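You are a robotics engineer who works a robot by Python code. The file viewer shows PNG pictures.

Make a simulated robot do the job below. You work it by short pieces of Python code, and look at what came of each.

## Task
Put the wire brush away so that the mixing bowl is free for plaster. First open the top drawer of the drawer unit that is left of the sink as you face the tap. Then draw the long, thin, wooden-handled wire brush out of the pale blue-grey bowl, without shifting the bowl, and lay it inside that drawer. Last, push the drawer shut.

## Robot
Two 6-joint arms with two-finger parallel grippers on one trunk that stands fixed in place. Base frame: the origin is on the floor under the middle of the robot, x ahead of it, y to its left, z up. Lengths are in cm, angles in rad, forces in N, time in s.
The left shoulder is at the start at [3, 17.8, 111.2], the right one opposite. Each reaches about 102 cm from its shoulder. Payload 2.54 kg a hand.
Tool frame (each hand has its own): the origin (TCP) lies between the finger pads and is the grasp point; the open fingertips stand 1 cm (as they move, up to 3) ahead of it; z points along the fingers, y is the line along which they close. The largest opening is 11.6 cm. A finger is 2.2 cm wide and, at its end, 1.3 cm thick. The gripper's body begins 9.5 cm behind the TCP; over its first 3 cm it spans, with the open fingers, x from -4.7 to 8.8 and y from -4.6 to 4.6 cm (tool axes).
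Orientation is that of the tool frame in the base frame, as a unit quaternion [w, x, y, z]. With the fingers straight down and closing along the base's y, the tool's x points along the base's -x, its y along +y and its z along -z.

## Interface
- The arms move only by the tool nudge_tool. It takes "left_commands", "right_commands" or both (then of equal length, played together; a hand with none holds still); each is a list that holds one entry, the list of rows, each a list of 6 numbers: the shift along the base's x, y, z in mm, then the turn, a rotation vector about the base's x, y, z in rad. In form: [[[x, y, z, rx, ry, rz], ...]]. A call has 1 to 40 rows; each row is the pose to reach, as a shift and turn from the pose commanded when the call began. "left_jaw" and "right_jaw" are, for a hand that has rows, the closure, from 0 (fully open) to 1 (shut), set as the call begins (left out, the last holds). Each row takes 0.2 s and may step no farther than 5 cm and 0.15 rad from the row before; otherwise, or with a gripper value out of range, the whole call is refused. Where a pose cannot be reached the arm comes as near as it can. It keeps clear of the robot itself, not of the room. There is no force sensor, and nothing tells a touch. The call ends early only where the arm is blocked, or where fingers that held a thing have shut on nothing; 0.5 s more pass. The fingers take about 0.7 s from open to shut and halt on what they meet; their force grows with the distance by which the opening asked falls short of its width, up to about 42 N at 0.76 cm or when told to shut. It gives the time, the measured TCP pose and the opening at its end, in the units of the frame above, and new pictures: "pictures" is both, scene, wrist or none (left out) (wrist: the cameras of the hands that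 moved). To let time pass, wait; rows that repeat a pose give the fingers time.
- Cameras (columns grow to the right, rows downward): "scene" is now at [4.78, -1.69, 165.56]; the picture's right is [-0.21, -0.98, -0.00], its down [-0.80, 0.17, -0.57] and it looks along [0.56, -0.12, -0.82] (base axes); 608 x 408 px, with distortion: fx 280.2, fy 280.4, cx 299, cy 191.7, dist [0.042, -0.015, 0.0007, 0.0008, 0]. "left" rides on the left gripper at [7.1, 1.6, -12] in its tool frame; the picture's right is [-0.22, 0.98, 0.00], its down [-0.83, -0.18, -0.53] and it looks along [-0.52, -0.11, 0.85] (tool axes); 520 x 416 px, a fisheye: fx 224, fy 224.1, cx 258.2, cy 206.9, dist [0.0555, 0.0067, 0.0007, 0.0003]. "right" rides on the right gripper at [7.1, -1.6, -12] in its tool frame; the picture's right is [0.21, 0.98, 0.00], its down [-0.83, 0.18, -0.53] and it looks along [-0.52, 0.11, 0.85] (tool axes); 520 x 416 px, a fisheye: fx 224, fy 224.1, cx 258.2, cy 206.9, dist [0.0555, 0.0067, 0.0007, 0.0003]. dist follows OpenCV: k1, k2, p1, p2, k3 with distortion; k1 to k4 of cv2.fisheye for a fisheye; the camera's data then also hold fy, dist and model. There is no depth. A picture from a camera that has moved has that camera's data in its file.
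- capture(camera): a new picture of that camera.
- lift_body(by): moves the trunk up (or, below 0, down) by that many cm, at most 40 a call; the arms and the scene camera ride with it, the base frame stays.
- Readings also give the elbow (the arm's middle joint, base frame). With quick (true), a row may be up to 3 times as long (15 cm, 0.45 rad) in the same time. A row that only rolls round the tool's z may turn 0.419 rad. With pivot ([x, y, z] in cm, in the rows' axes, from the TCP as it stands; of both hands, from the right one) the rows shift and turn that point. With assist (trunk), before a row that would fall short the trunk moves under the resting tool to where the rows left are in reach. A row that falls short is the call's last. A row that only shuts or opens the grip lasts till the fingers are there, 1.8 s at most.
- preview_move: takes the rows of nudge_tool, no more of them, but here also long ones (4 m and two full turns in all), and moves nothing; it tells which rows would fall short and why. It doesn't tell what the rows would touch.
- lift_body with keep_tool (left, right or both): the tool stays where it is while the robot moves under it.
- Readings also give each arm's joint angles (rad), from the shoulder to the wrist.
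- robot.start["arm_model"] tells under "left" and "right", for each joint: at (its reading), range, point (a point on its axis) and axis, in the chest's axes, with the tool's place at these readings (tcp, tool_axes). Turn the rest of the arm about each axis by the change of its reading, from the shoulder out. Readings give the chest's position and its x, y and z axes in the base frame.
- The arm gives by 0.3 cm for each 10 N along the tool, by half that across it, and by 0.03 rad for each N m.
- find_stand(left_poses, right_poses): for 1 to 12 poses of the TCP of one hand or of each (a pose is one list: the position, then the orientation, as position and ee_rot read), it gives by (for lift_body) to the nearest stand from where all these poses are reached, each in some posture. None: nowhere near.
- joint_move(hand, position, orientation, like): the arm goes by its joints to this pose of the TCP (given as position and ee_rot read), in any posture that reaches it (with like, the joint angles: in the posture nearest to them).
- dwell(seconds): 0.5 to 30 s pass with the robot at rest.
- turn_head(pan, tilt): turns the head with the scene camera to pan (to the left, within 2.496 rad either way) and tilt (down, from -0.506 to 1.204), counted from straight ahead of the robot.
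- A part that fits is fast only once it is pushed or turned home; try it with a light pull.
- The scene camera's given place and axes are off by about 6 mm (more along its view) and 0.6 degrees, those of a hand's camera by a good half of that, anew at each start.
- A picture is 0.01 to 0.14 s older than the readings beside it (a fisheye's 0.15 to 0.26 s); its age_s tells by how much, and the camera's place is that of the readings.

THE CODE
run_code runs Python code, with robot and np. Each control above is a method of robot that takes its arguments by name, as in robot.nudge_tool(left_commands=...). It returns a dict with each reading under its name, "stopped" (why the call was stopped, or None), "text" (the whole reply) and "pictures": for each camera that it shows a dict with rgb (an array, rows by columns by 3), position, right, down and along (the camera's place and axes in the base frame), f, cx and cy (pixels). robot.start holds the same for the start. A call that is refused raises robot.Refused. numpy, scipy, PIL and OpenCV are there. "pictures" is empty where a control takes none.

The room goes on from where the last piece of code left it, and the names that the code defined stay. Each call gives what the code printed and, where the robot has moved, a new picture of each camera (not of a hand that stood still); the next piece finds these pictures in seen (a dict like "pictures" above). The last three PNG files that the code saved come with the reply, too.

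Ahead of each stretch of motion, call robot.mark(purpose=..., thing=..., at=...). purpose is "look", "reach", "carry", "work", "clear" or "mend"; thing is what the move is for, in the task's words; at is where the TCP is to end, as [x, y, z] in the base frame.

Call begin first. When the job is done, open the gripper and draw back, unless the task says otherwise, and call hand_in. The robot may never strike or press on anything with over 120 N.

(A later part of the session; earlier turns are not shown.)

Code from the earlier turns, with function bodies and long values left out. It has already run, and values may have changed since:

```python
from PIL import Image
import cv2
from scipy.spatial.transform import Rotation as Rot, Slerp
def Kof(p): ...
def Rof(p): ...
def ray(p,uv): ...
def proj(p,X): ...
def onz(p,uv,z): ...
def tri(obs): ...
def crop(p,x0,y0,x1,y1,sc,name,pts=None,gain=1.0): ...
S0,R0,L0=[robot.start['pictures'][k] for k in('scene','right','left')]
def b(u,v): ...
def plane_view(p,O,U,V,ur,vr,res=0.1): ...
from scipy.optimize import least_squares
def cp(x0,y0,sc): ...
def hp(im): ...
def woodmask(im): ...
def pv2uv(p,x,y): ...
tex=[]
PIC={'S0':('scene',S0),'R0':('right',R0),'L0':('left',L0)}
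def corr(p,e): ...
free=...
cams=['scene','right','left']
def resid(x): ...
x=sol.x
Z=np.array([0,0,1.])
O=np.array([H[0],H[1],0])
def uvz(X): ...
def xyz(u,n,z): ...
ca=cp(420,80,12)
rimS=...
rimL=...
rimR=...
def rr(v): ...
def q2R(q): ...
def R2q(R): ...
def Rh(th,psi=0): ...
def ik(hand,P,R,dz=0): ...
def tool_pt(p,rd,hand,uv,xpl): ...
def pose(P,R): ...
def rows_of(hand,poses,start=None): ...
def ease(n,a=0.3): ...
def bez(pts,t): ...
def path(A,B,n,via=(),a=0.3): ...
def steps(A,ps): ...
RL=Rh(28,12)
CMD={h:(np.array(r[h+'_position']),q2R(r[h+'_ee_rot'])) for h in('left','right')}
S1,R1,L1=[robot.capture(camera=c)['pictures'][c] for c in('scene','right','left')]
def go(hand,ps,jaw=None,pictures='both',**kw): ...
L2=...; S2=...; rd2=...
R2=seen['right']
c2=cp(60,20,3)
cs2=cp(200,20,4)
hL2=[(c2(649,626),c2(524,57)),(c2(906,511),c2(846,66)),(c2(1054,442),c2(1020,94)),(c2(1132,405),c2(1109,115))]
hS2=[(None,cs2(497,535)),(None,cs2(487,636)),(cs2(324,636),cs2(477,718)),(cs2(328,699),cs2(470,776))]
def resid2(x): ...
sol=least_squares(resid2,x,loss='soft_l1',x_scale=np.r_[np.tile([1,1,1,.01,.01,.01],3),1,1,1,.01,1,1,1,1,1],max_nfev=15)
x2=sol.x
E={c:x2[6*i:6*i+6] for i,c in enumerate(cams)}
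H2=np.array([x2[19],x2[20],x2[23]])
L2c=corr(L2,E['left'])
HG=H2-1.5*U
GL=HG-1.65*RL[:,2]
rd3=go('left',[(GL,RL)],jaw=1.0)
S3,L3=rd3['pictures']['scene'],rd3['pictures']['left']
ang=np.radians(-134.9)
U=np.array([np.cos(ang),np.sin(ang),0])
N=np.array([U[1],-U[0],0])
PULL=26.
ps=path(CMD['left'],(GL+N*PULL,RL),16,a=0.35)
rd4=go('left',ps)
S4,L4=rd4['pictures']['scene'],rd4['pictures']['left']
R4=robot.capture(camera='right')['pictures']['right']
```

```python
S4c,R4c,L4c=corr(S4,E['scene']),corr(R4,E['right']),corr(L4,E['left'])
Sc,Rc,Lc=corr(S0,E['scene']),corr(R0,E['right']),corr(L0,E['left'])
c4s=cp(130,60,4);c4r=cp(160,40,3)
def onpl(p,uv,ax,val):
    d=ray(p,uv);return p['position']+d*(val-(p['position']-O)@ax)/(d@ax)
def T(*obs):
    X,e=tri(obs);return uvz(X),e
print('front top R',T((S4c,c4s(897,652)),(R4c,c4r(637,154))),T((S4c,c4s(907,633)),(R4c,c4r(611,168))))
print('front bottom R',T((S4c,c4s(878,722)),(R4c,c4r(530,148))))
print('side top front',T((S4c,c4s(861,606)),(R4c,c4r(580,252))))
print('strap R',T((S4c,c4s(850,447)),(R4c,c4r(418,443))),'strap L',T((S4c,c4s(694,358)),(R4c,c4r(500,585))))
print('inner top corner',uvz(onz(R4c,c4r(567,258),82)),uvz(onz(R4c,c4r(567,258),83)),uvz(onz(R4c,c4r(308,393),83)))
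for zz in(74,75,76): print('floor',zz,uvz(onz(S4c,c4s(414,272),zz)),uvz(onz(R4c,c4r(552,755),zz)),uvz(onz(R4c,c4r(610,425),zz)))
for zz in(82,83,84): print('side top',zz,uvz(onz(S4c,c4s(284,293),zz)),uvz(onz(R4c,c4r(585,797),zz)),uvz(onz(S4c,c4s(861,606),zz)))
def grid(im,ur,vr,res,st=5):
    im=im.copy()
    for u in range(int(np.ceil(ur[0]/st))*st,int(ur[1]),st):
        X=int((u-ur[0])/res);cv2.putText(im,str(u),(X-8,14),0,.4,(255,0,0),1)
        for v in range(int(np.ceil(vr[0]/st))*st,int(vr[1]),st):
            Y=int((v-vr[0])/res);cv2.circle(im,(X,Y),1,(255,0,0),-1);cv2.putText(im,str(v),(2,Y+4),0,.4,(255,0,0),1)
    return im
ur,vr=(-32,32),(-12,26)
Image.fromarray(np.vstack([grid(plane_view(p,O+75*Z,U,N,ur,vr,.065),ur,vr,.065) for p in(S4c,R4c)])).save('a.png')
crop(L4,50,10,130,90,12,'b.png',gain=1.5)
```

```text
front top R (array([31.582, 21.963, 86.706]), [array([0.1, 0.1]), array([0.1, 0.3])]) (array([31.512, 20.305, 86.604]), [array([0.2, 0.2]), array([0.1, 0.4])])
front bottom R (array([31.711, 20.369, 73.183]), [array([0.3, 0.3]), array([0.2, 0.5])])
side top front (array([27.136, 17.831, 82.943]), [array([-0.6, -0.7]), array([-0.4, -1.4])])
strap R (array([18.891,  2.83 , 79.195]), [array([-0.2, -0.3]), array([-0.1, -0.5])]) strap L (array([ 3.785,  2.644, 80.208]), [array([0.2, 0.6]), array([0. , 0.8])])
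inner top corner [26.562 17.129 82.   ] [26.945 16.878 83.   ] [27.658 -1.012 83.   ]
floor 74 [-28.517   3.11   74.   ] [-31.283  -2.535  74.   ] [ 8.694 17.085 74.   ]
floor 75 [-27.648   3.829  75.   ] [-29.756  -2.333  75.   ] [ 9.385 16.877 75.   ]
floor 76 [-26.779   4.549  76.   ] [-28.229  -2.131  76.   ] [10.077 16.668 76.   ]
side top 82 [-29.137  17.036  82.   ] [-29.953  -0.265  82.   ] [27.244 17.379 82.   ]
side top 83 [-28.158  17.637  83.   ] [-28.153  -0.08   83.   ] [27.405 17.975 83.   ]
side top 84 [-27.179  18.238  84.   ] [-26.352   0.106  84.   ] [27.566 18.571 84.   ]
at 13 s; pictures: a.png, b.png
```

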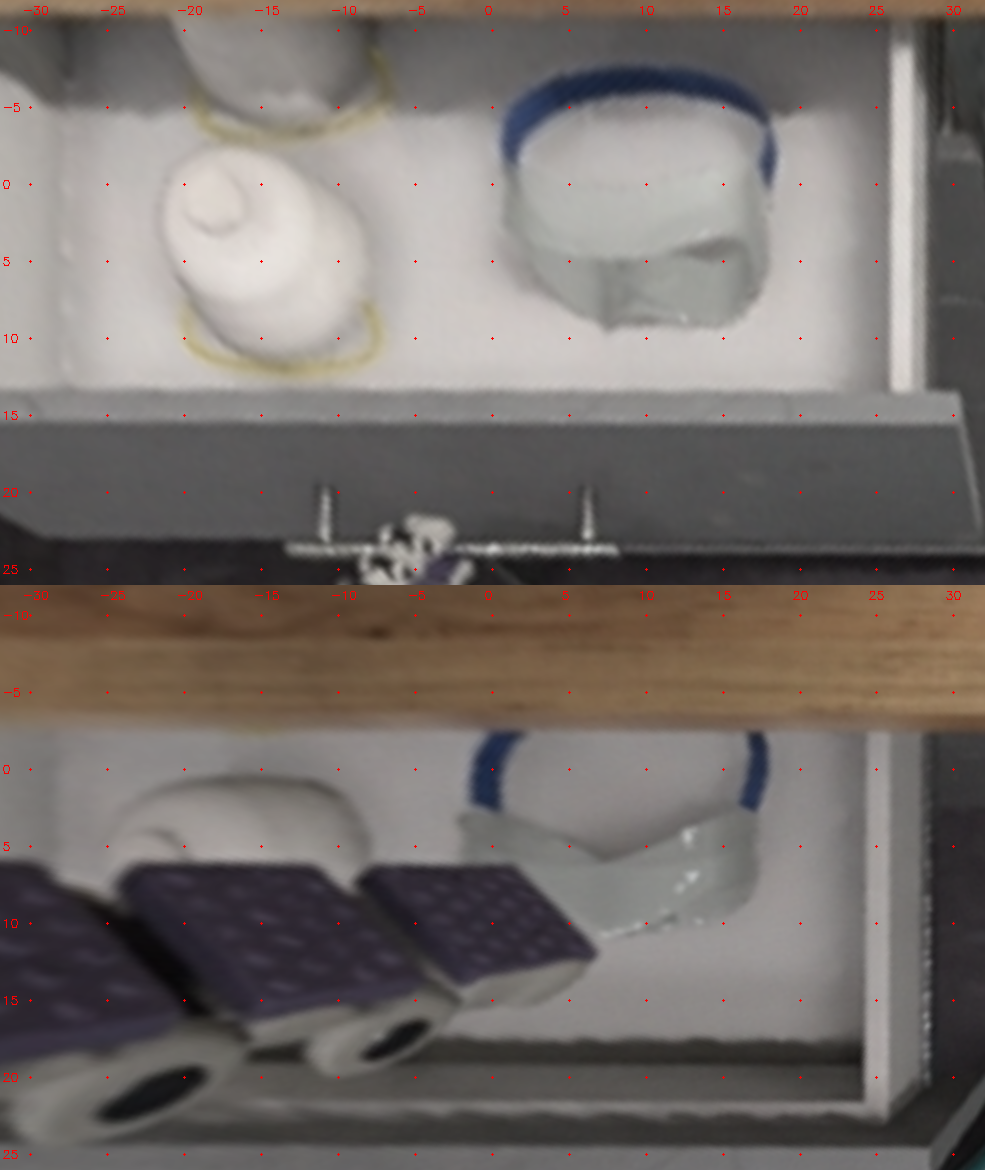

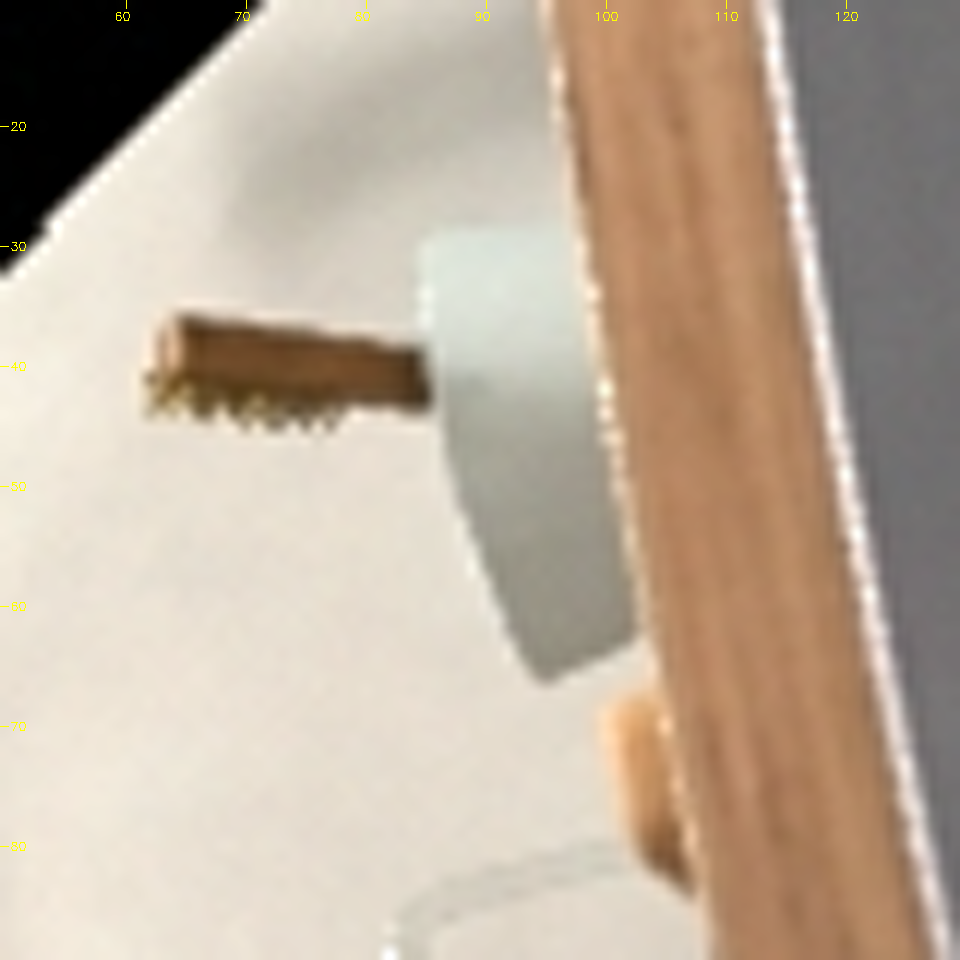

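```python
c4l=cp(50,10,12);c1r=cp(20,140,5);R1c=corr(R1,E['right'])
print('end',T((L4c,c4l(170,345)),(Sc,ca(445,528))))
print('bristle',T((L4c,c4l(165,392)),(Sc,ca(472,490)),(R1c,c1r(172,542))))
rimR1=[c1r(*q) for q in[(228,440),(170,403),(110,387),(75,400),(66,432),(88,495),(140,568),(200,618),(243,637)]]
def rr(v):
    r=[]
    for p,pts in((Sc,rimS),(Lc,rimL),(Rc,rimR),(R1c,rimR1)):
        for uv in pts: r.append(np.linalg.norm(onz(p,uv,v[2])[:2]-v[:2])-v[3])
    return r
so=least_squares(rr,[66,-68,100,6]);print('bowl rim',so.x,np.std(so.fun),uvz(so.x[:3]));BOWL=so.x
d=ray(L4c,c4l(428,380));ts=np.linspace(50,90,401);P=L4c['position']+ts[:,None]*d
i=np.argmax(np.linalg.norm(P[:,:2]-BOWL[:2],axis=1)<BOWL[3]);print('rim crossing',uvz(P[i]))
print('right tcp',uvz(CMD['right'][0]),'shoulder',uvz([3,-17.8,97.2]))
crop(R4,20,190,110,280,10,'a.png',gain=1.3)
```

```text
end (array([ 42.476, -25.048, 104.01 ]), [array([ 0.1, -0.4]), array([-0.2, -0.3])])
bristle (array([ 42.511, -26.451, 104.568]), [array([ 0.3, -1.6]), array([-0.2, -1.1]), array([1. , 0.8])])
bowl rim [ 68.513 -70.254  99.11    6.164] 0.19727797170722908 [ 42.597 -35.125  99.11 ]
rim crossing [ 41.685 -29.11   99.021]
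right tcp [ 35.55    3.426 109.98 ] shoulder [51.685 48.306 97.2  ]
at 13 s; pictures: a.png
```

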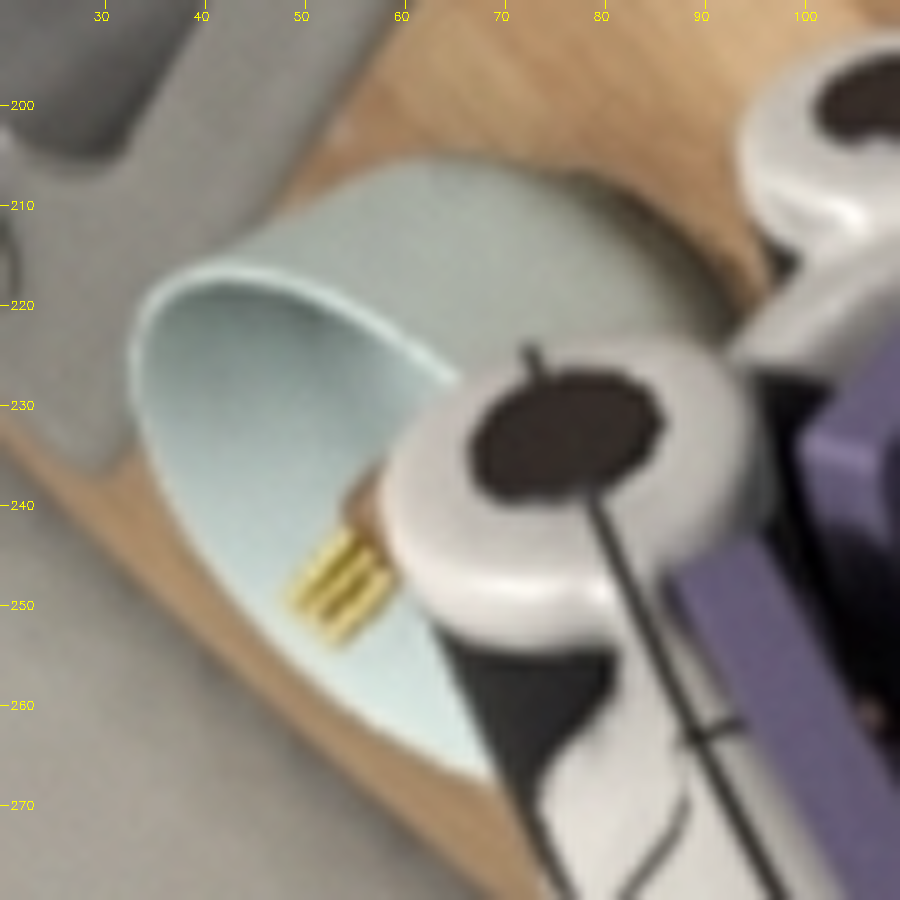

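```python
def vec(u,n,z): return u*U+n*N+z*Z
def Rg(pitch,head):
    # head: horizontal unit vector the brush's handle points along; camera on the opposite side
    p=np.radians(pitch);z=head*np.cos(p)-Z*np.sin(p);xx=-head*np.sin(p)-Z*np.cos(p)
    return np.stack([xx,np.cross(z,xx),z],1)
def unit(v): return np.array(v)/np.linalg.norm(v)
hd=unit(vec(-0.08,-1,0));gp=xyz(42.3,-27.2,101.9)
for pt in(70,73,75,78,80):
    R=Rg(pt,hd);P=gp-2.3*R[:,2]
    print(pt,ik('right',P,R,-14),robot.preview_move(right_commands=[rows_of('right',[(P,R)])])['text'][:140])
RG=Rg(74,hd);PG=gp-2.3*RG[:,2]
preR=PG-7*hd+3*Z;print(uvz(preR),ik('right',preR,RG,-14))
ps=path(CMD['right'],(preR,RG),12,via=[preR-8*hd+2.5*Z]);print(steps(CMD['right'],ps))
t=robot.preview_move(right_commands=[rows_of('right',ps)])['text'];print(t)
if 'every row' in t:
    robot.mark(purpose='reach',thing='wire brush',at=[float(v) for v in PG])
    rd5=go('right',ps,jaw=1-4.5/11.6);print(rd5['left_position'],rd5['left_grip_width'])
    S5,R5=rd5['pictures']['scene'],rd5['pictures']['right'];L5=robot.capture(camera='left')['pictures']['left']
    crop(R5,170,110,350,300,6,'a.png',gain=1.2);crop(S5,400,10,540,130,8,'b.png');crop(L5,10,10,130,130,8,'c.png',gain=1.4)
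```

```text
70 [-0.654  0.773  1.414  0.641 -0.018  1.222  0.053] every row is in reach
73 [-0.655  0.846  1.342  0.496 -0.015  1.274  0.051] every row is in reach
75 [-0.656  0.909  1.28   0.371 -0.013  1.309  0.05 ] every row is in reach
78 None every row is in reach
80 None right hand would fall short: row 1 (row 1: the arm is stretched; short by 1.3 cm and 0.017 rad; the last pose is in reach with the trunk mov
[ 42.909 -19.59  107.111] [-0.65   0.58   1.436  0.856 -0.015  1.292  0.056]
(np.float64(3.3150708417897756), 0.0863114448226169)
every row is in reach
stopped None t 16.3 pos [57.29, -59.43, 107.43] uvz [ 42.852 -19.535 107.43 ] err [0.001 0.079 0.319] rot err [0.    0.001 0.001] w 4.46 q [0.649, 0.567, 0.0, 1.44, -0.016, 1.292, 0.058] chest [0.3, -0.17, 97.05]
[55.41, 5.13, 80.48] 1.16
at 16 s; pictures: scene, right, a.png, b.png, c.png
```

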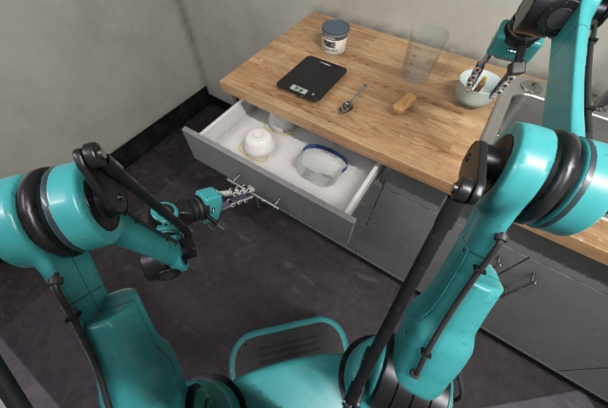

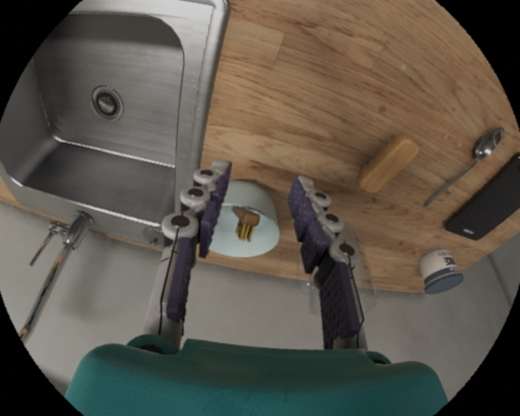

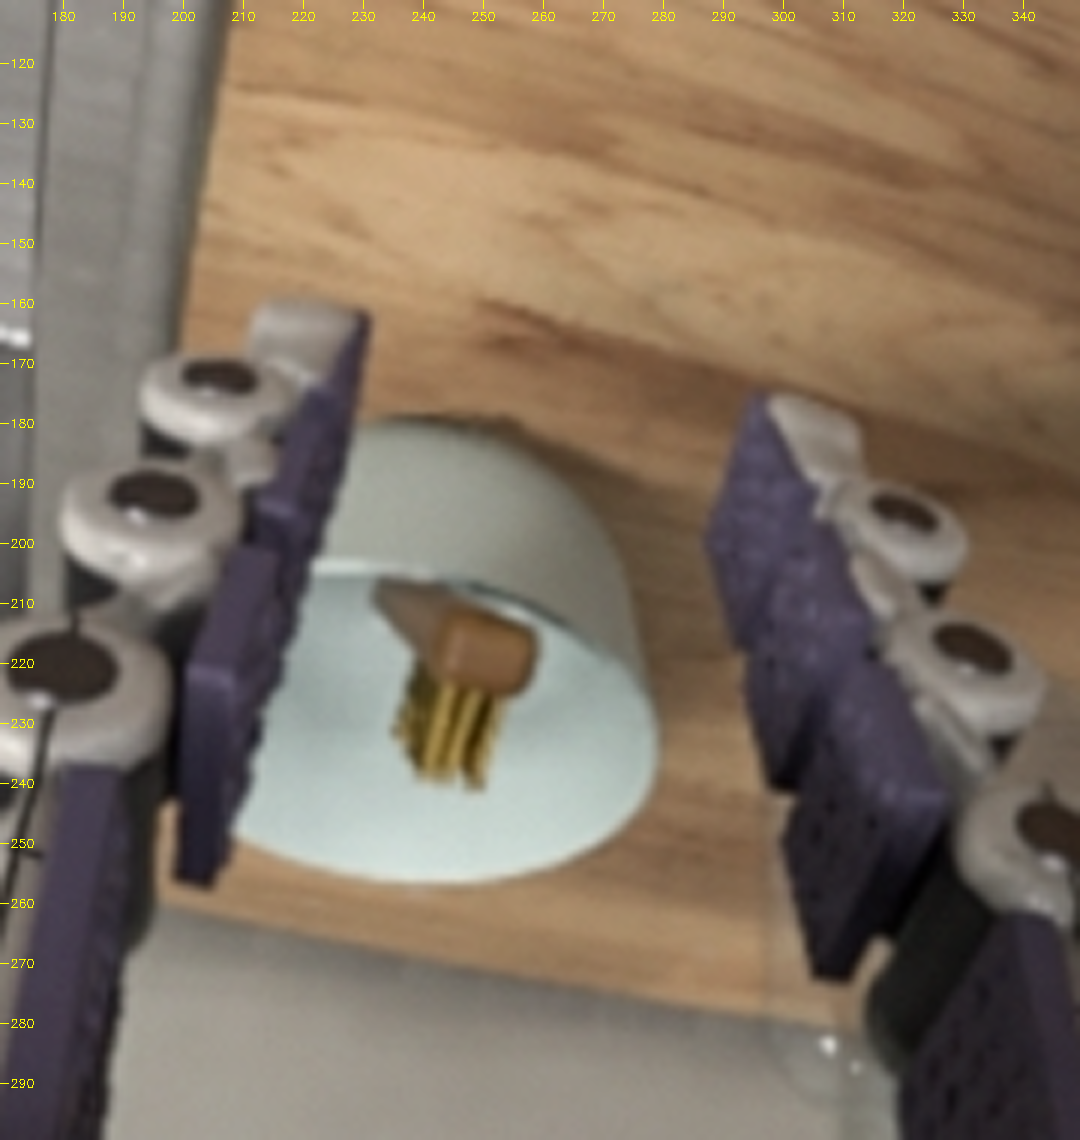

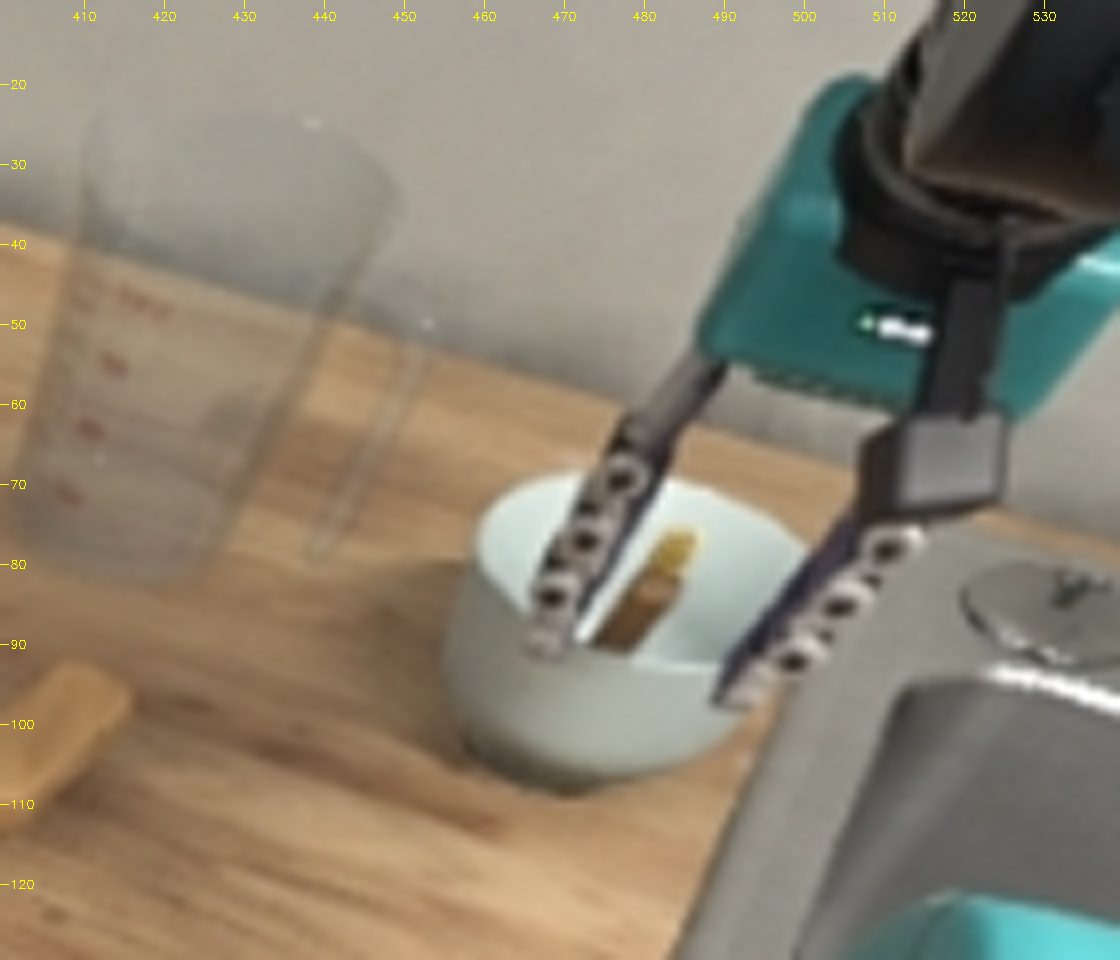

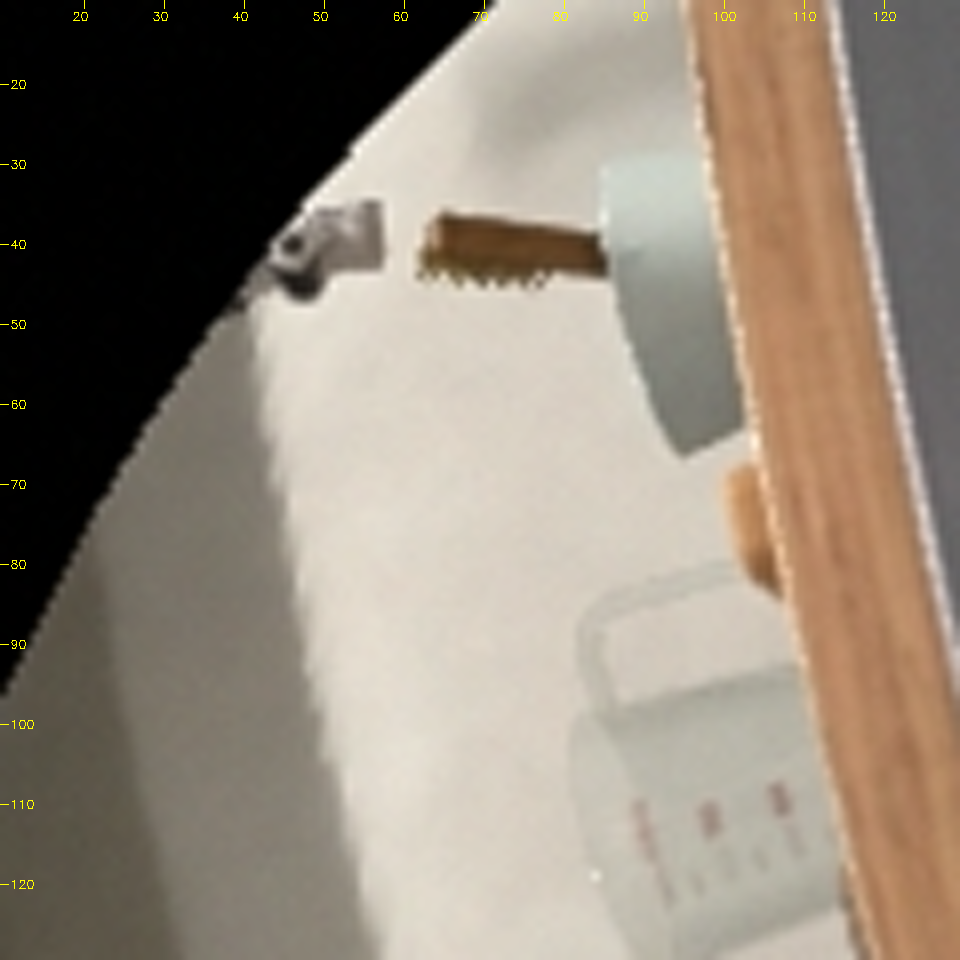

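```python
S5c,R5c,L5c=corr(S5,E['scene']),corr(R5,E['right']),corr(L5,E['left'])
c5r=cp(170,110,6);c5s=cp(400,10,8);c5l=cp(10,10,8)
END,e=tri([(R5c,c5r(486,654)),(L5c,c5l(433,232))]);print('end',uvz(END),e,proj(S5c,END)-c5s(660,586))
print('cam',uvz(R5c['position']),np.linalg.norm(END-R5c['position']))
Rt=q2R(rd5['right_ee_rot']);Pt=np.array(rd5['right_position'])
kn,e=tri([(R5c,c5r(905,514)),(L5c,c5l(293,243))]);print('knuckle',(kn-Pt)@Rt,e,proj(S5c,kn)-c5s(552,596))
print('tips',tool_pt(R5c,rd5,'right',c5r(372,313),1.1),tool_pt(R5c,rd5,'right',c5r(752,393),1.1),tool_pt(R5c,rd5,'right',c5r(703,545),-1.1))
print('knuckles',tool_pt(R5c,rd5,'right',c5r(219,377),1.2),tool_pt(R5c,rd5,'right',c5r(905,514),1.2))
rimR5=[c5r(*q) for q in[(320,562),(400,564),(480,585),(570,627),(635,682),(659,745),(630,810),(550,862),(440,885),(330,872),(240,837)]]
def rr(v):
    r=[]
    for p,pts in((Sc,rimS),(Lc,rimL),(Rc,rimR),(R1c,rimR1),(R5c,rimR5)):
        for uv in pts: r.append(np.linalg.norm(onz(p,uv,v[2])[:2]-v[:2])-v[3])
    return r
so=least_squares(rr,[66,-68,100,6]);print('bowl rim',so.x,np.std(so.fun),uvz(so.x[:3]),so.fun[-11:]);BOWL=so.x
for zz in(92,92.5,93.5):
    B=onz(R5c,c5r(400,597),zz);a=unit(B-END);print(zz,uvz(B),np.linalg.norm(B-END),'elev',np.degrees(np.arcsin(-a[2])),'head',np.degrees(np.arctan2(a@U,-a@N)))
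    print('  in L5',(proj(L5c,END+a*6.5)-[10,10]+.5)*8,' in S5',(proj(S5c,END+a*7)-[400,10]+.5)*8)
B=onz(R5c,c5r(400,597),92.3);a=unit(B-END)
def onend(uv): d=ray(R5c,uv);return R5c['position']+d*((END-R5c['position'])@a)/(d@a)
bd=onend(c5r(452,782))-onend(c5r(478,690));print('bristle',np.linalg.norm(bd),uvz(O+unit(bd)))
wv=onend(c5r(535,668))-onend(c5r(438,642));print('width',np.linalg.norm(wv),uvz(O+unit(wv)),'thick',np.linalg.norm(onend(c5r(497,615))-onend(c5r(476,692))))
print('tool y',uvz(O+Rt[:,1]),'end in tool',(END-Pt)@Rt,'axis in tool',a@Rt)
```

```text
end [ 42.249 -25.014 104.051] [array([-0.2, -0.3]), array([-0. ,  0.1])] [-1.749 -0.084]
cam [ 45.226  -9.641 116.779] 20.179433239502686
knuckle [1.34  3.653 0.484] [array([-0.8, -1. ]), array([-0.1,  0.3])] [-1.986  0.024]
tips [ 1.1   -2.262  3.502] [1.1   2.493 3.388] [-1.1    2.47   3.327]
knuckles [ 1.2   -3.576  0.736] [1.2   3.805 0.655]
bowl rim [ 68.5   -70.155  99.157   6.185] 0.18818134362882036 [ 42.536 -35.047  99.157] [-0.053  0.025 -0.027  0.016  0.156  0.207  0.086  0.071  0.253  0.131 -0.081]
92 [ 42.302 -38.041  92.   ] 17.746198739837535 elev 42.77145959572081 head 0.23332527463968789
  in L5 [591.711 253.467]  in S5 [612.161 629.504]
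92.5 [ 42.361 -37.468  92.5  ] 16.986295346550307 elev 42.845170644390144 head 0.515414924849169
  in L5 [591.744 252.799]  in S5 [612.742 629.983]
93.5 [ 42.479 -36.322  93.5  ] 15.467348120034824 elev 43.0116852438884 head 1.1652539007863478
  in L5 [591.813 251.267]  in S5 [614.076 631.079]
bristle 1.4489030537618188 [ 0.042 -0.679  0.733]
width 1.5264074953540663 [-0.999 -0.028  0.022] thick 1.1992038260183975
tool y [-0.997  0.081 -0.001] end in tool [-4.371  0.161  4.761] axis in tool [-0.516 -0.064  0.854]
at 16 s; pictures: none, as the robot has not moved
```

```python
CMD['right']=(Pt.copy(),Rt.copy())
hd=unit([a[0],a[1],0]);RG=Rot.from_rotvec(a*0.0).as_matrix()@Rg(76,hd)
wfix=unit(unit(wv)+RG[:,1]);RG=Rot.align_vectors([wfix,a],[RG[:,1],a])[0].as_matrix()@RG
gp=END+3.1*a;PG=gp-2.3*RG[:,2]-0.11*RG[:,1]
print(uvz(gp),uvz(PG),uvz(O+RG[:,1]),[uvz(PG+RG@np.array([k,0,3.3])) for k in(-1.1,1.1)])
ps=path(CMD['right'],(PG,RG),7)
t=robot.preview_move(right_commands=[rows_of('right',ps+[(PG+vec(0,.5,1.2),RG),(PG+vec(0,7,10),RG)])])['text'];print(t,steps(CMD['right'],ps))
if 'every row' in t:
    robot.mark(purpose='reach',thing='wire brush',at=[float(v) for v in PG])
    rd6=go('right',ps,jaw=1-3.2/11.6)
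    R6=rd6['pictures']['right'];L6=robot.capture(camera='left')['pictures']['left']
    crop(R6,170,80,350,270,6,'a.png',gain=1.2);crop(L6,10,10,130,130,8,'c.png',gain=1.4)
    print('gp in tool',(gp-np.array(rd6['right_position']))@q2R(rd6['right_ee_rot']))
```

```text
[ 42.265 -27.288 101.944] [ 42.391 -26.73  104.174] [-1.    -0.017  0.011] [array([ 42.39 , -28.596, 101.239]), array([ 42.347, -26.461, 100.707])]
every row is in reach (np.float64(1.549561820972383), 0.020410538829550025)
stopped None t 18.0 pos [62.82, -64.18, 103.89] uvz [ 42.313 -26.805 103.89 ] err [ 0.108  0.002 -0.284] rot err [-0.     0.003  0.001] w 3.16 q [0.653, 0.918, 0.0, 1.276, -0.026, 1.325, 0.152] chest [0.33, -0.24, 97.08]
gp in tool [-0.001  0.038  2.005]
at 18 s; pictures: scene, right, a.png, c.png
```

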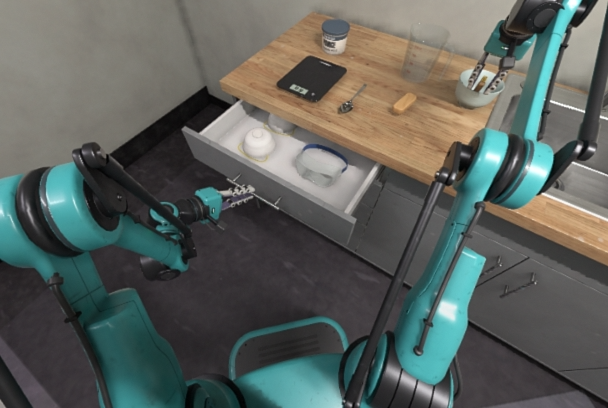

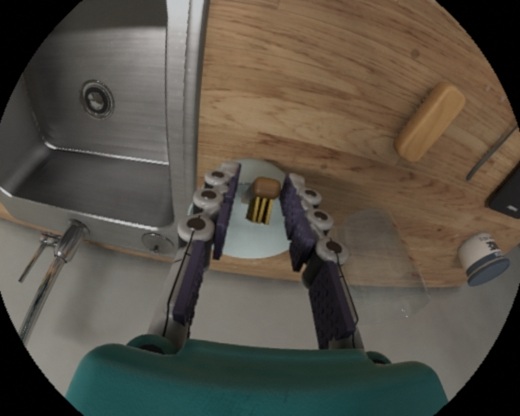

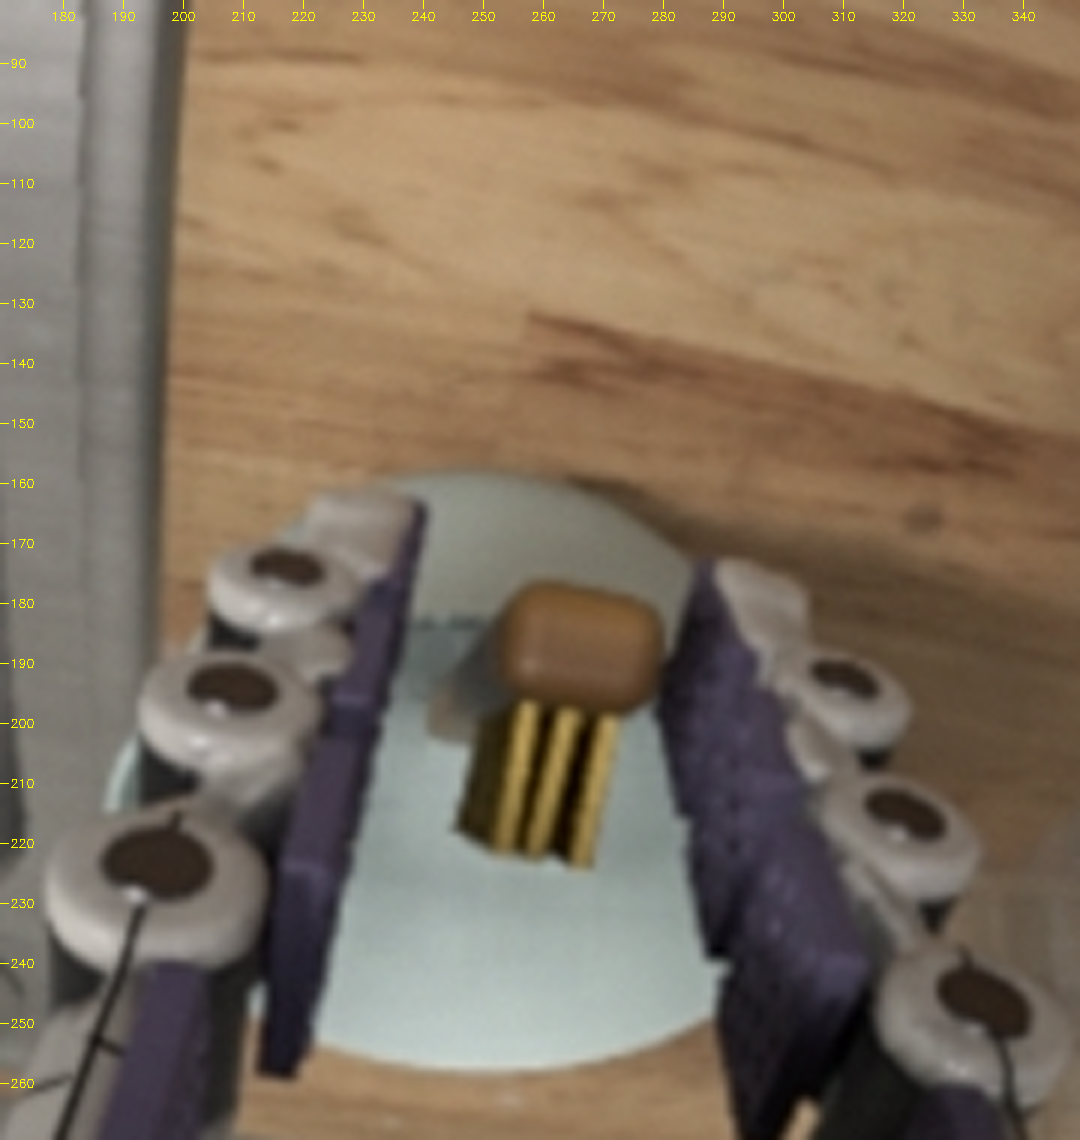

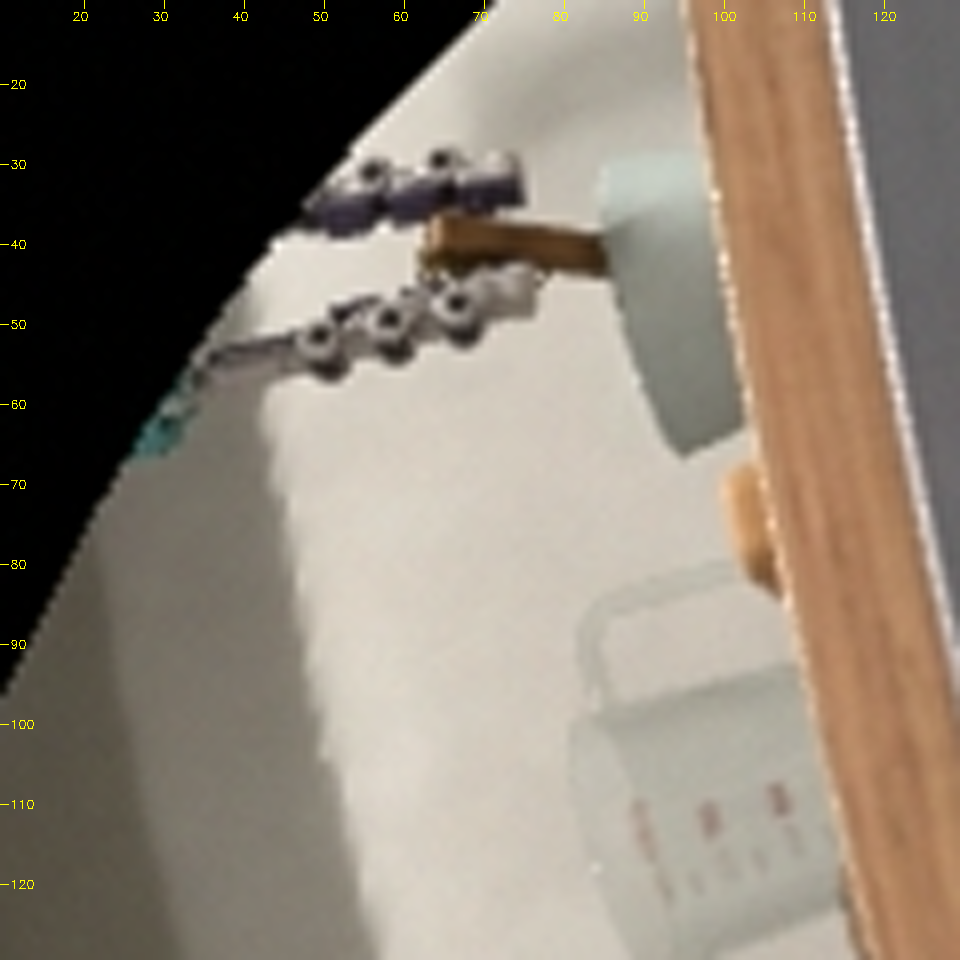

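```python
R6c=corr(R6,E['right']);c6r=cp(170,80,6);S6=rd6['pictures']['scene']
END,e=tri([(R5c,c5r(486,654)),(L5c,c5l(433,232)),(R6c,c6r(581,648))]);print(uvz(END),e)
print('tip',T((R5c,c5r(400,597)),(R6c,c6r(463,714))),uvz(onz(R6c,c6r(463,714),92.2)))
rd7=go('right',[CMD['right']],jaw=1-1.0/11.6,pictures='wrist')
Rt=q2R(rd7['right_ee_rot']);Pt=np.array(rd7['right_position'])
B=onz(R6c,c6r(463,714),92.0);a=unit(B-END)
ENDt=(END-Pt)@Rt;Bt=(B-Pt)@Rt;print(ENDt,Bt,np.linalg.norm(B-END))
if 1.15<rd7['right_grip_width']<1.8:
    P1=PG+vec(0,9.5,11.5);R1_=Rg(72,hd)
    ps=path(CMD['right'],(P1,R1_),12,via=[PG+vec(0,1.0,3.5)])
    for P,R in ps: print(uvz(P),uvz(P+R@Bt))
    t=robot.preview_move(right_commands=[rows_of('right',ps)])['text'];print(t)
    if 'every row' in t:
        robot.mark(purpose='carry',thing='wire brush',at=[float(v) for v in xyz(20,13.3,79.4)])
        rd8=go('right',ps)
        S8,R8=rd8['pictures']['scene'],rd8['pictures']['right'];L8=robot.capture(camera='left')['pictures']['left']
        crop(R8,170,80,350,270,6,'a.png',gain=1.2);crop(S8,400,10,540,130,8,'b.png');crop(L8,10,10,130,130,8,'c.png',gain=1.4)
```

```text
[ 42.286 -25.09  104.065] [array([-0.8,  0.2]), array([-0. ,  0.1]), array([ 0.8, -0.9])]
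tip (array([ 42.444, -37.142,  92.805]), [array([-0.3, -0. ]), array([ 0.4, -0.1])]) [ 42.45  -37.749  92.2  ]
stopped None t 19.2 pos [62.89, -64.24, 103.96] uvz [ 42.306 -26.897 103.96 ] err [ 0.178 -0.058 -0.214] rot err [0.001 0.005 0.001] w 1.57 q [0.651, 0.934, 0.0, 1.26, -0.026, 1.328, 0.152] chest [0.32, -0.23, 97.08]
[ 1.731 -0.009 -0.532] [-7.879 -0.045 14.246] 17.628009875876412
[ 42.391 -26.683 104.328] [ 42.495 -37.792  92.428]
[ 42.391 -26.537 104.726] [ 42.497 -37.691  92.867]
[ 42.391 -26.217 105.412] [ 42.5  -37.44  93.62]
[ 42.391 -25.632 106.409] [ 42.503 -36.947  94.705]
[ 42.391 -24.84  107.548] [ 42.506 -36.248  95.934]
[ 42.391 -23.852 108.803] [ 42.509 -35.352  97.281]
[ 42.391 -22.668 110.176] [ 42.512 -34.26   98.746]
[ 42.391 -21.288 111.667] [ 42.514 -32.97  100.33 ]
[ 42.391 -19.753 113.234] [ 42.516 -31.524 101.988]
[ 42.391 -18.458 114.504] [ 42.518 -30.295 103.328]
[ 42.391 -17.592 115.333] [ 42.518 -29.47  104.201]
[ 42.391 -17.23  115.674] [ 42.519 -29.125 104.56 ]
every row is in reach
stopped None t 22.2 pos [56.06, -57.53, 115.74] uvz [ 42.374 -17.323 115.74 ] err [ 0.078 -0.054  0.066] rot err [-0.004  0.     0.001] w 1.57 q [0.623, 0.532, 0.0, 1.203, -0.058, 1.257, 0.178] chest [0.29, -0.2, 97.08]
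at 22 s; pictures: scene, right, a.png, b.png, c.png
```

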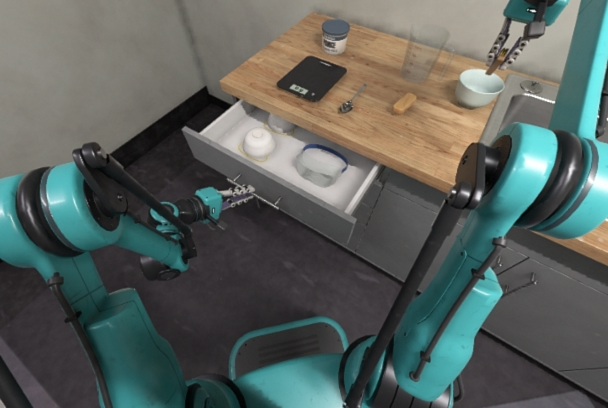

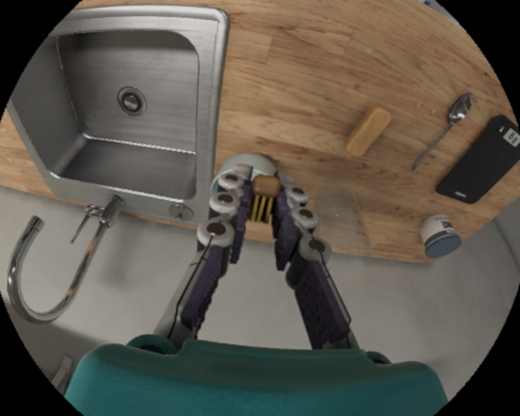

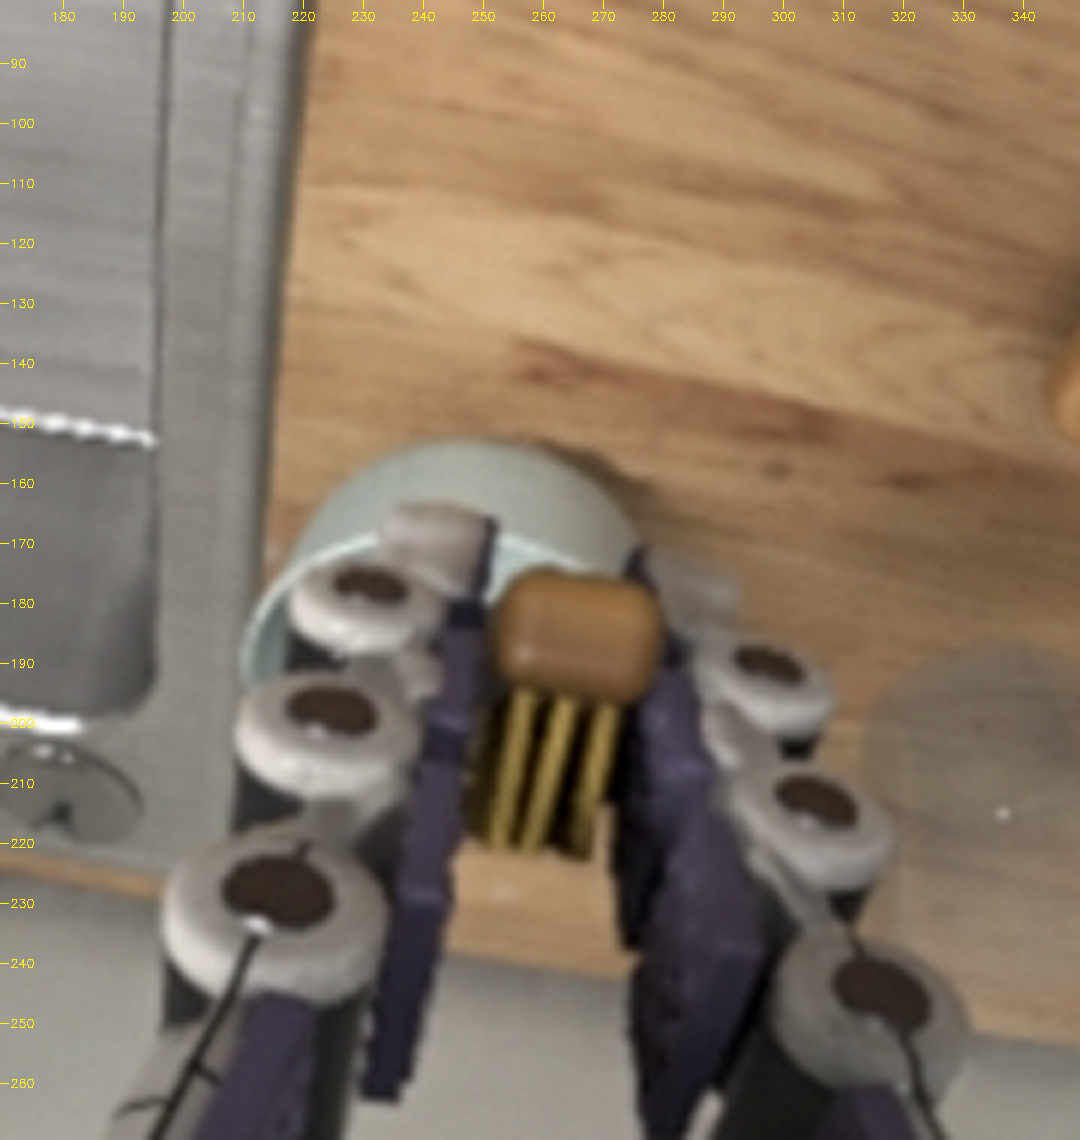

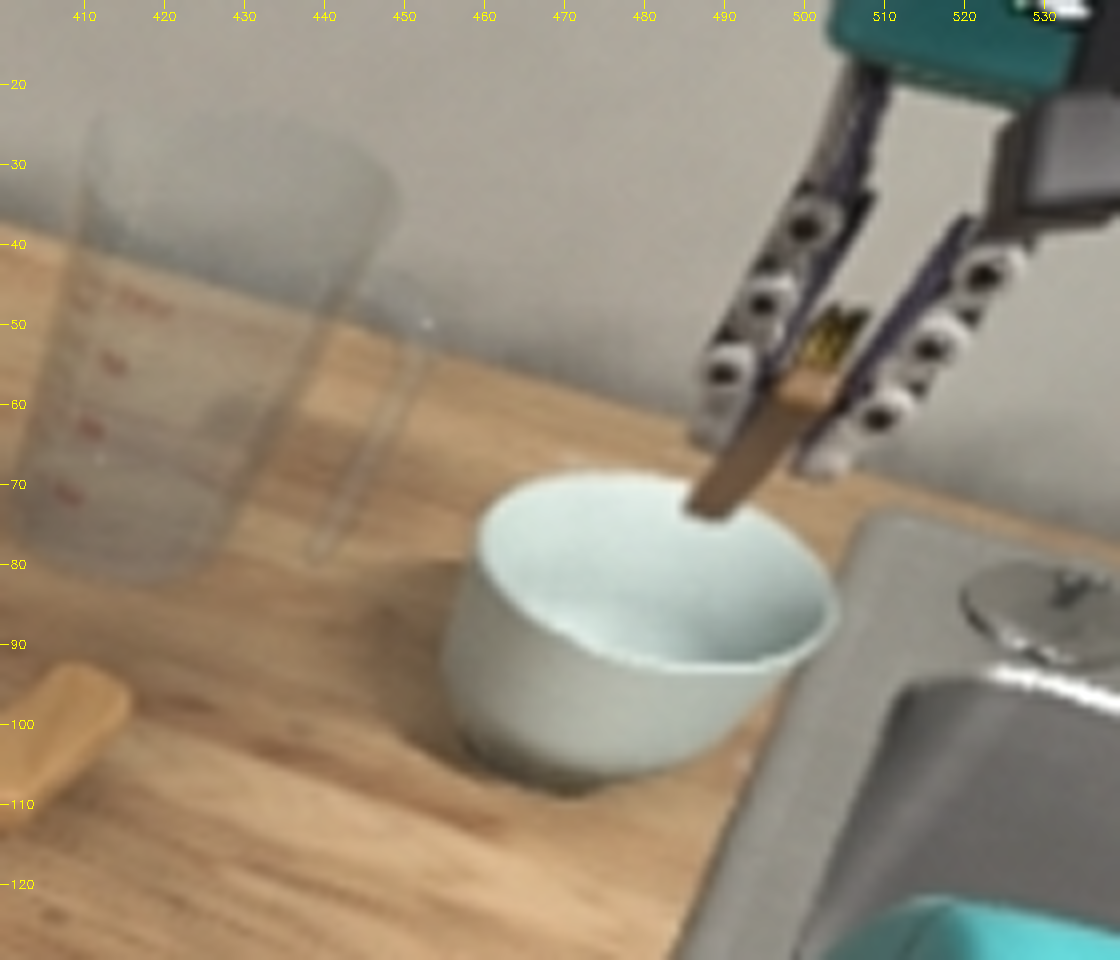

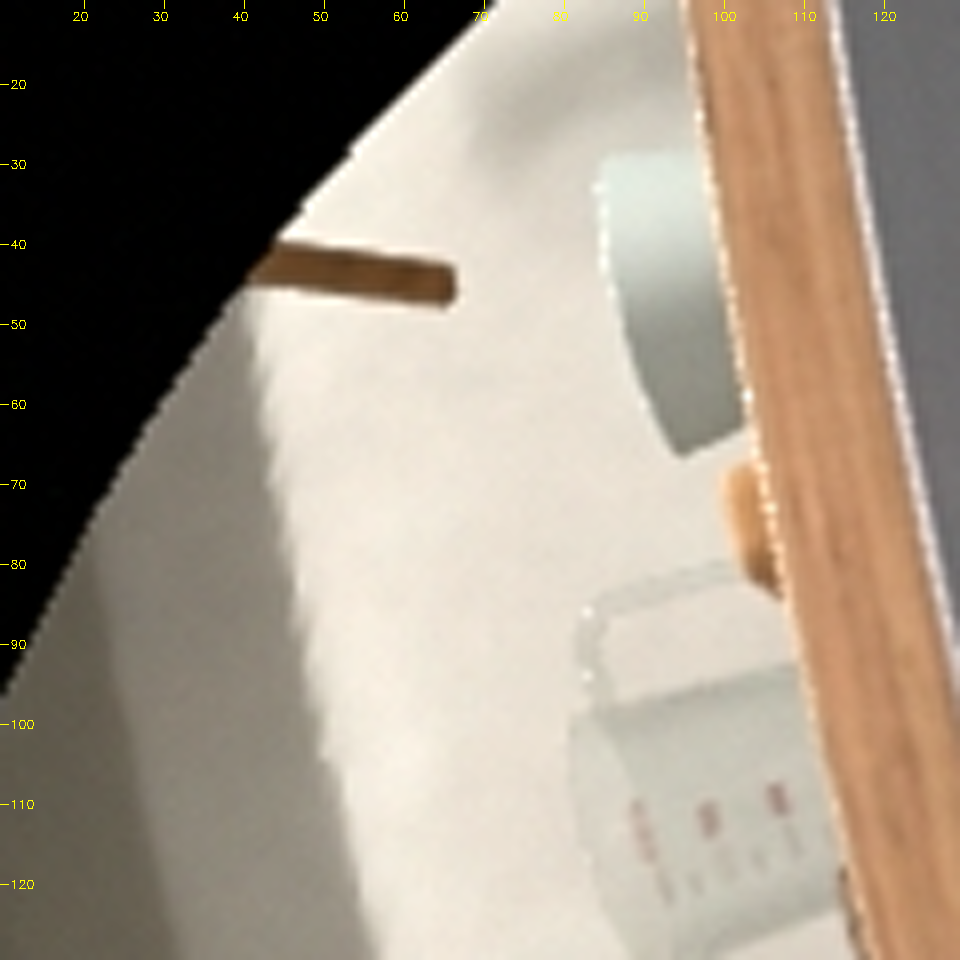

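```python
L8c=corr(L8,E['left']);S8c=corr(S8,E['scene'])
Rt=q2R(rd8['right_ee_rot']);Pt=np.array(rd8['right_position'])
def in_tool_y0(p,uv,Pt,Rt,y=0):
    o=(p['position']-Pt)@Rt;d=ray(p,uv)@Rt;return o+d*(y-o[1])/d[1]
Bt2=in_tool_y0(L8c,c5l(452,286),Pt,Rt);print(Bt2,np.linalg.norm(Bt2-ENDt),Bt,in_tool_y0(L8c,c5l(275,263),Pt,Rt))
hd2=unit(vec(-1,0.05,0));RP=Rg(72,hd2)
Gt=np.array([0.05,0,2.0])
for nm,g in(('final',xyz(20,13.1,77.7)),('touch',xyz(17,13.25,85.3)),('above',xyz(17,13.25,91))):
    P=g-RP@Gt;print(nm,uvz(P),'tip',uvz(P+RP@Bt),ik('right',P,RP,-14),'cam low',uvz(P+RP@np.array([8.8,0,-9.5])),'wrist',uvz(P-24.5*RP[:,2]))
PA=xyz(17,13.25,91.5)-RP@Gt
def path2(A,B,n,via=(),a=0.3,rot_end=0.75):
    sl=Slerp([0,1],Rot.from_matrix([A[1],B[1]]));o=[]
    for t in ease(n,a):
        k=min(t/rot_end,1);k=k+k*k-k**3
        o.append((bez([A[0],*via,B[0]],t),sl(min(k,1)).as_matrix()))
    return o
ps=path2(CMD['right'],(PA,RP),22,via=[CMD['right'][0]+vec(0,14,0),PA+vec(0,0,22)],rot_end=.85)
for P,R in ps: print(uvz(P),uvz(P+R@Bt))
print(steps(CMD['right'],ps),robot.preview_move(right_commands=[rows_of('right',ps+[(xyz(20,13.1,77.7)-RP@Gt,RP)])])['text'])
```

```text
[-7.737  0.    14.104] 17.4314184433826 [-7.879 -0.045 14.246] [-3.825  0.     8.113]
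final [20.57  13.072 79.618] tip [ 8.686 13.62  68.504] [-0.199  0.393  2.515  2.121  0.273  1.413 -1.058] cam low [31.861 12.507 85.933] wrist [ 28.131  12.693 102.918]
touch [17.57  13.222 87.218] tip [ 5.686 13.77  76.104] [-0.141  0.252  2.246  1.994  0.263  1.397 -1.001] cam low [28.861 12.657 93.533] wrist [ 25.131  12.843 110.518]
above [17.57  13.222 92.918] tip [ 5.686 13.77  81.804] [-0.141  0.157  2.062  1.905  0.263  1.397 -1.001] cam low [28.861 12.657 99.233] wrist [ 25.131  12.843 116.218]
[ 42.386 -16.898 115.674] [ 42.333 -28.794 104.56 ]
[ 42.344 -16.166 115.674] [ 41.881 -28.053 104.56 ]
[ 42.196 -15.028 115.669] [ 41.073 -26.871 104.555]
[ 41.845 -13.48  115.654] [ 39.787 -25.197 104.54 ]
[ 41.175 -11.52  115.609] [ 37.891 -22.954 104.495]
[ 40.066  -9.157 115.502] [ 35.283 -20.049 104.388]
[ 38.484  -6.523 115.286] [ 32.066 -16.539 104.172]
[ 36.607  -3.929 114.938] [ 28.684 -12.803 103.824]
[ 34.514  -1.416 114.427] [ 25.3    -8.94  103.313]
[ 32.277   0.988 113.721] [ 22.033  -5.06  102.607]
[ 29.968   3.257 112.791] [ 18.972  -1.281 101.676]
[ 27.66    5.363 111.603] [ 16.173   2.27  100.489]
[ 25.424   7.278 110.128] [13.664  5.479 99.014]
[ 23.332   8.974 108.334] [11.459  8.241 97.22 ]
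[ 21.458  10.425 106.19 ] [ 9.562 10.466 95.076]
[ 19.88   11.596 103.679] [ 7.994 12.068 92.565]
[ 18.777  12.388 101.111] [ 6.893 12.937 89.997]
[18.11  12.854 98.725] [ 6.227 13.403 87.611]
[17.762 13.092 96.658] [ 5.879 13.641 85.544]
[17.616 13.191 95.028] [ 5.732 13.74  83.914]
[17.574 13.219 93.928] [ 5.691 13.767 82.813]
[17.57  13.222 93.418] [ 5.686 13.77  82.304]
(np.float64(3.3681482494922785), 0.15898732991291228) every row is in reach
at 22 s; pictures: scene
```

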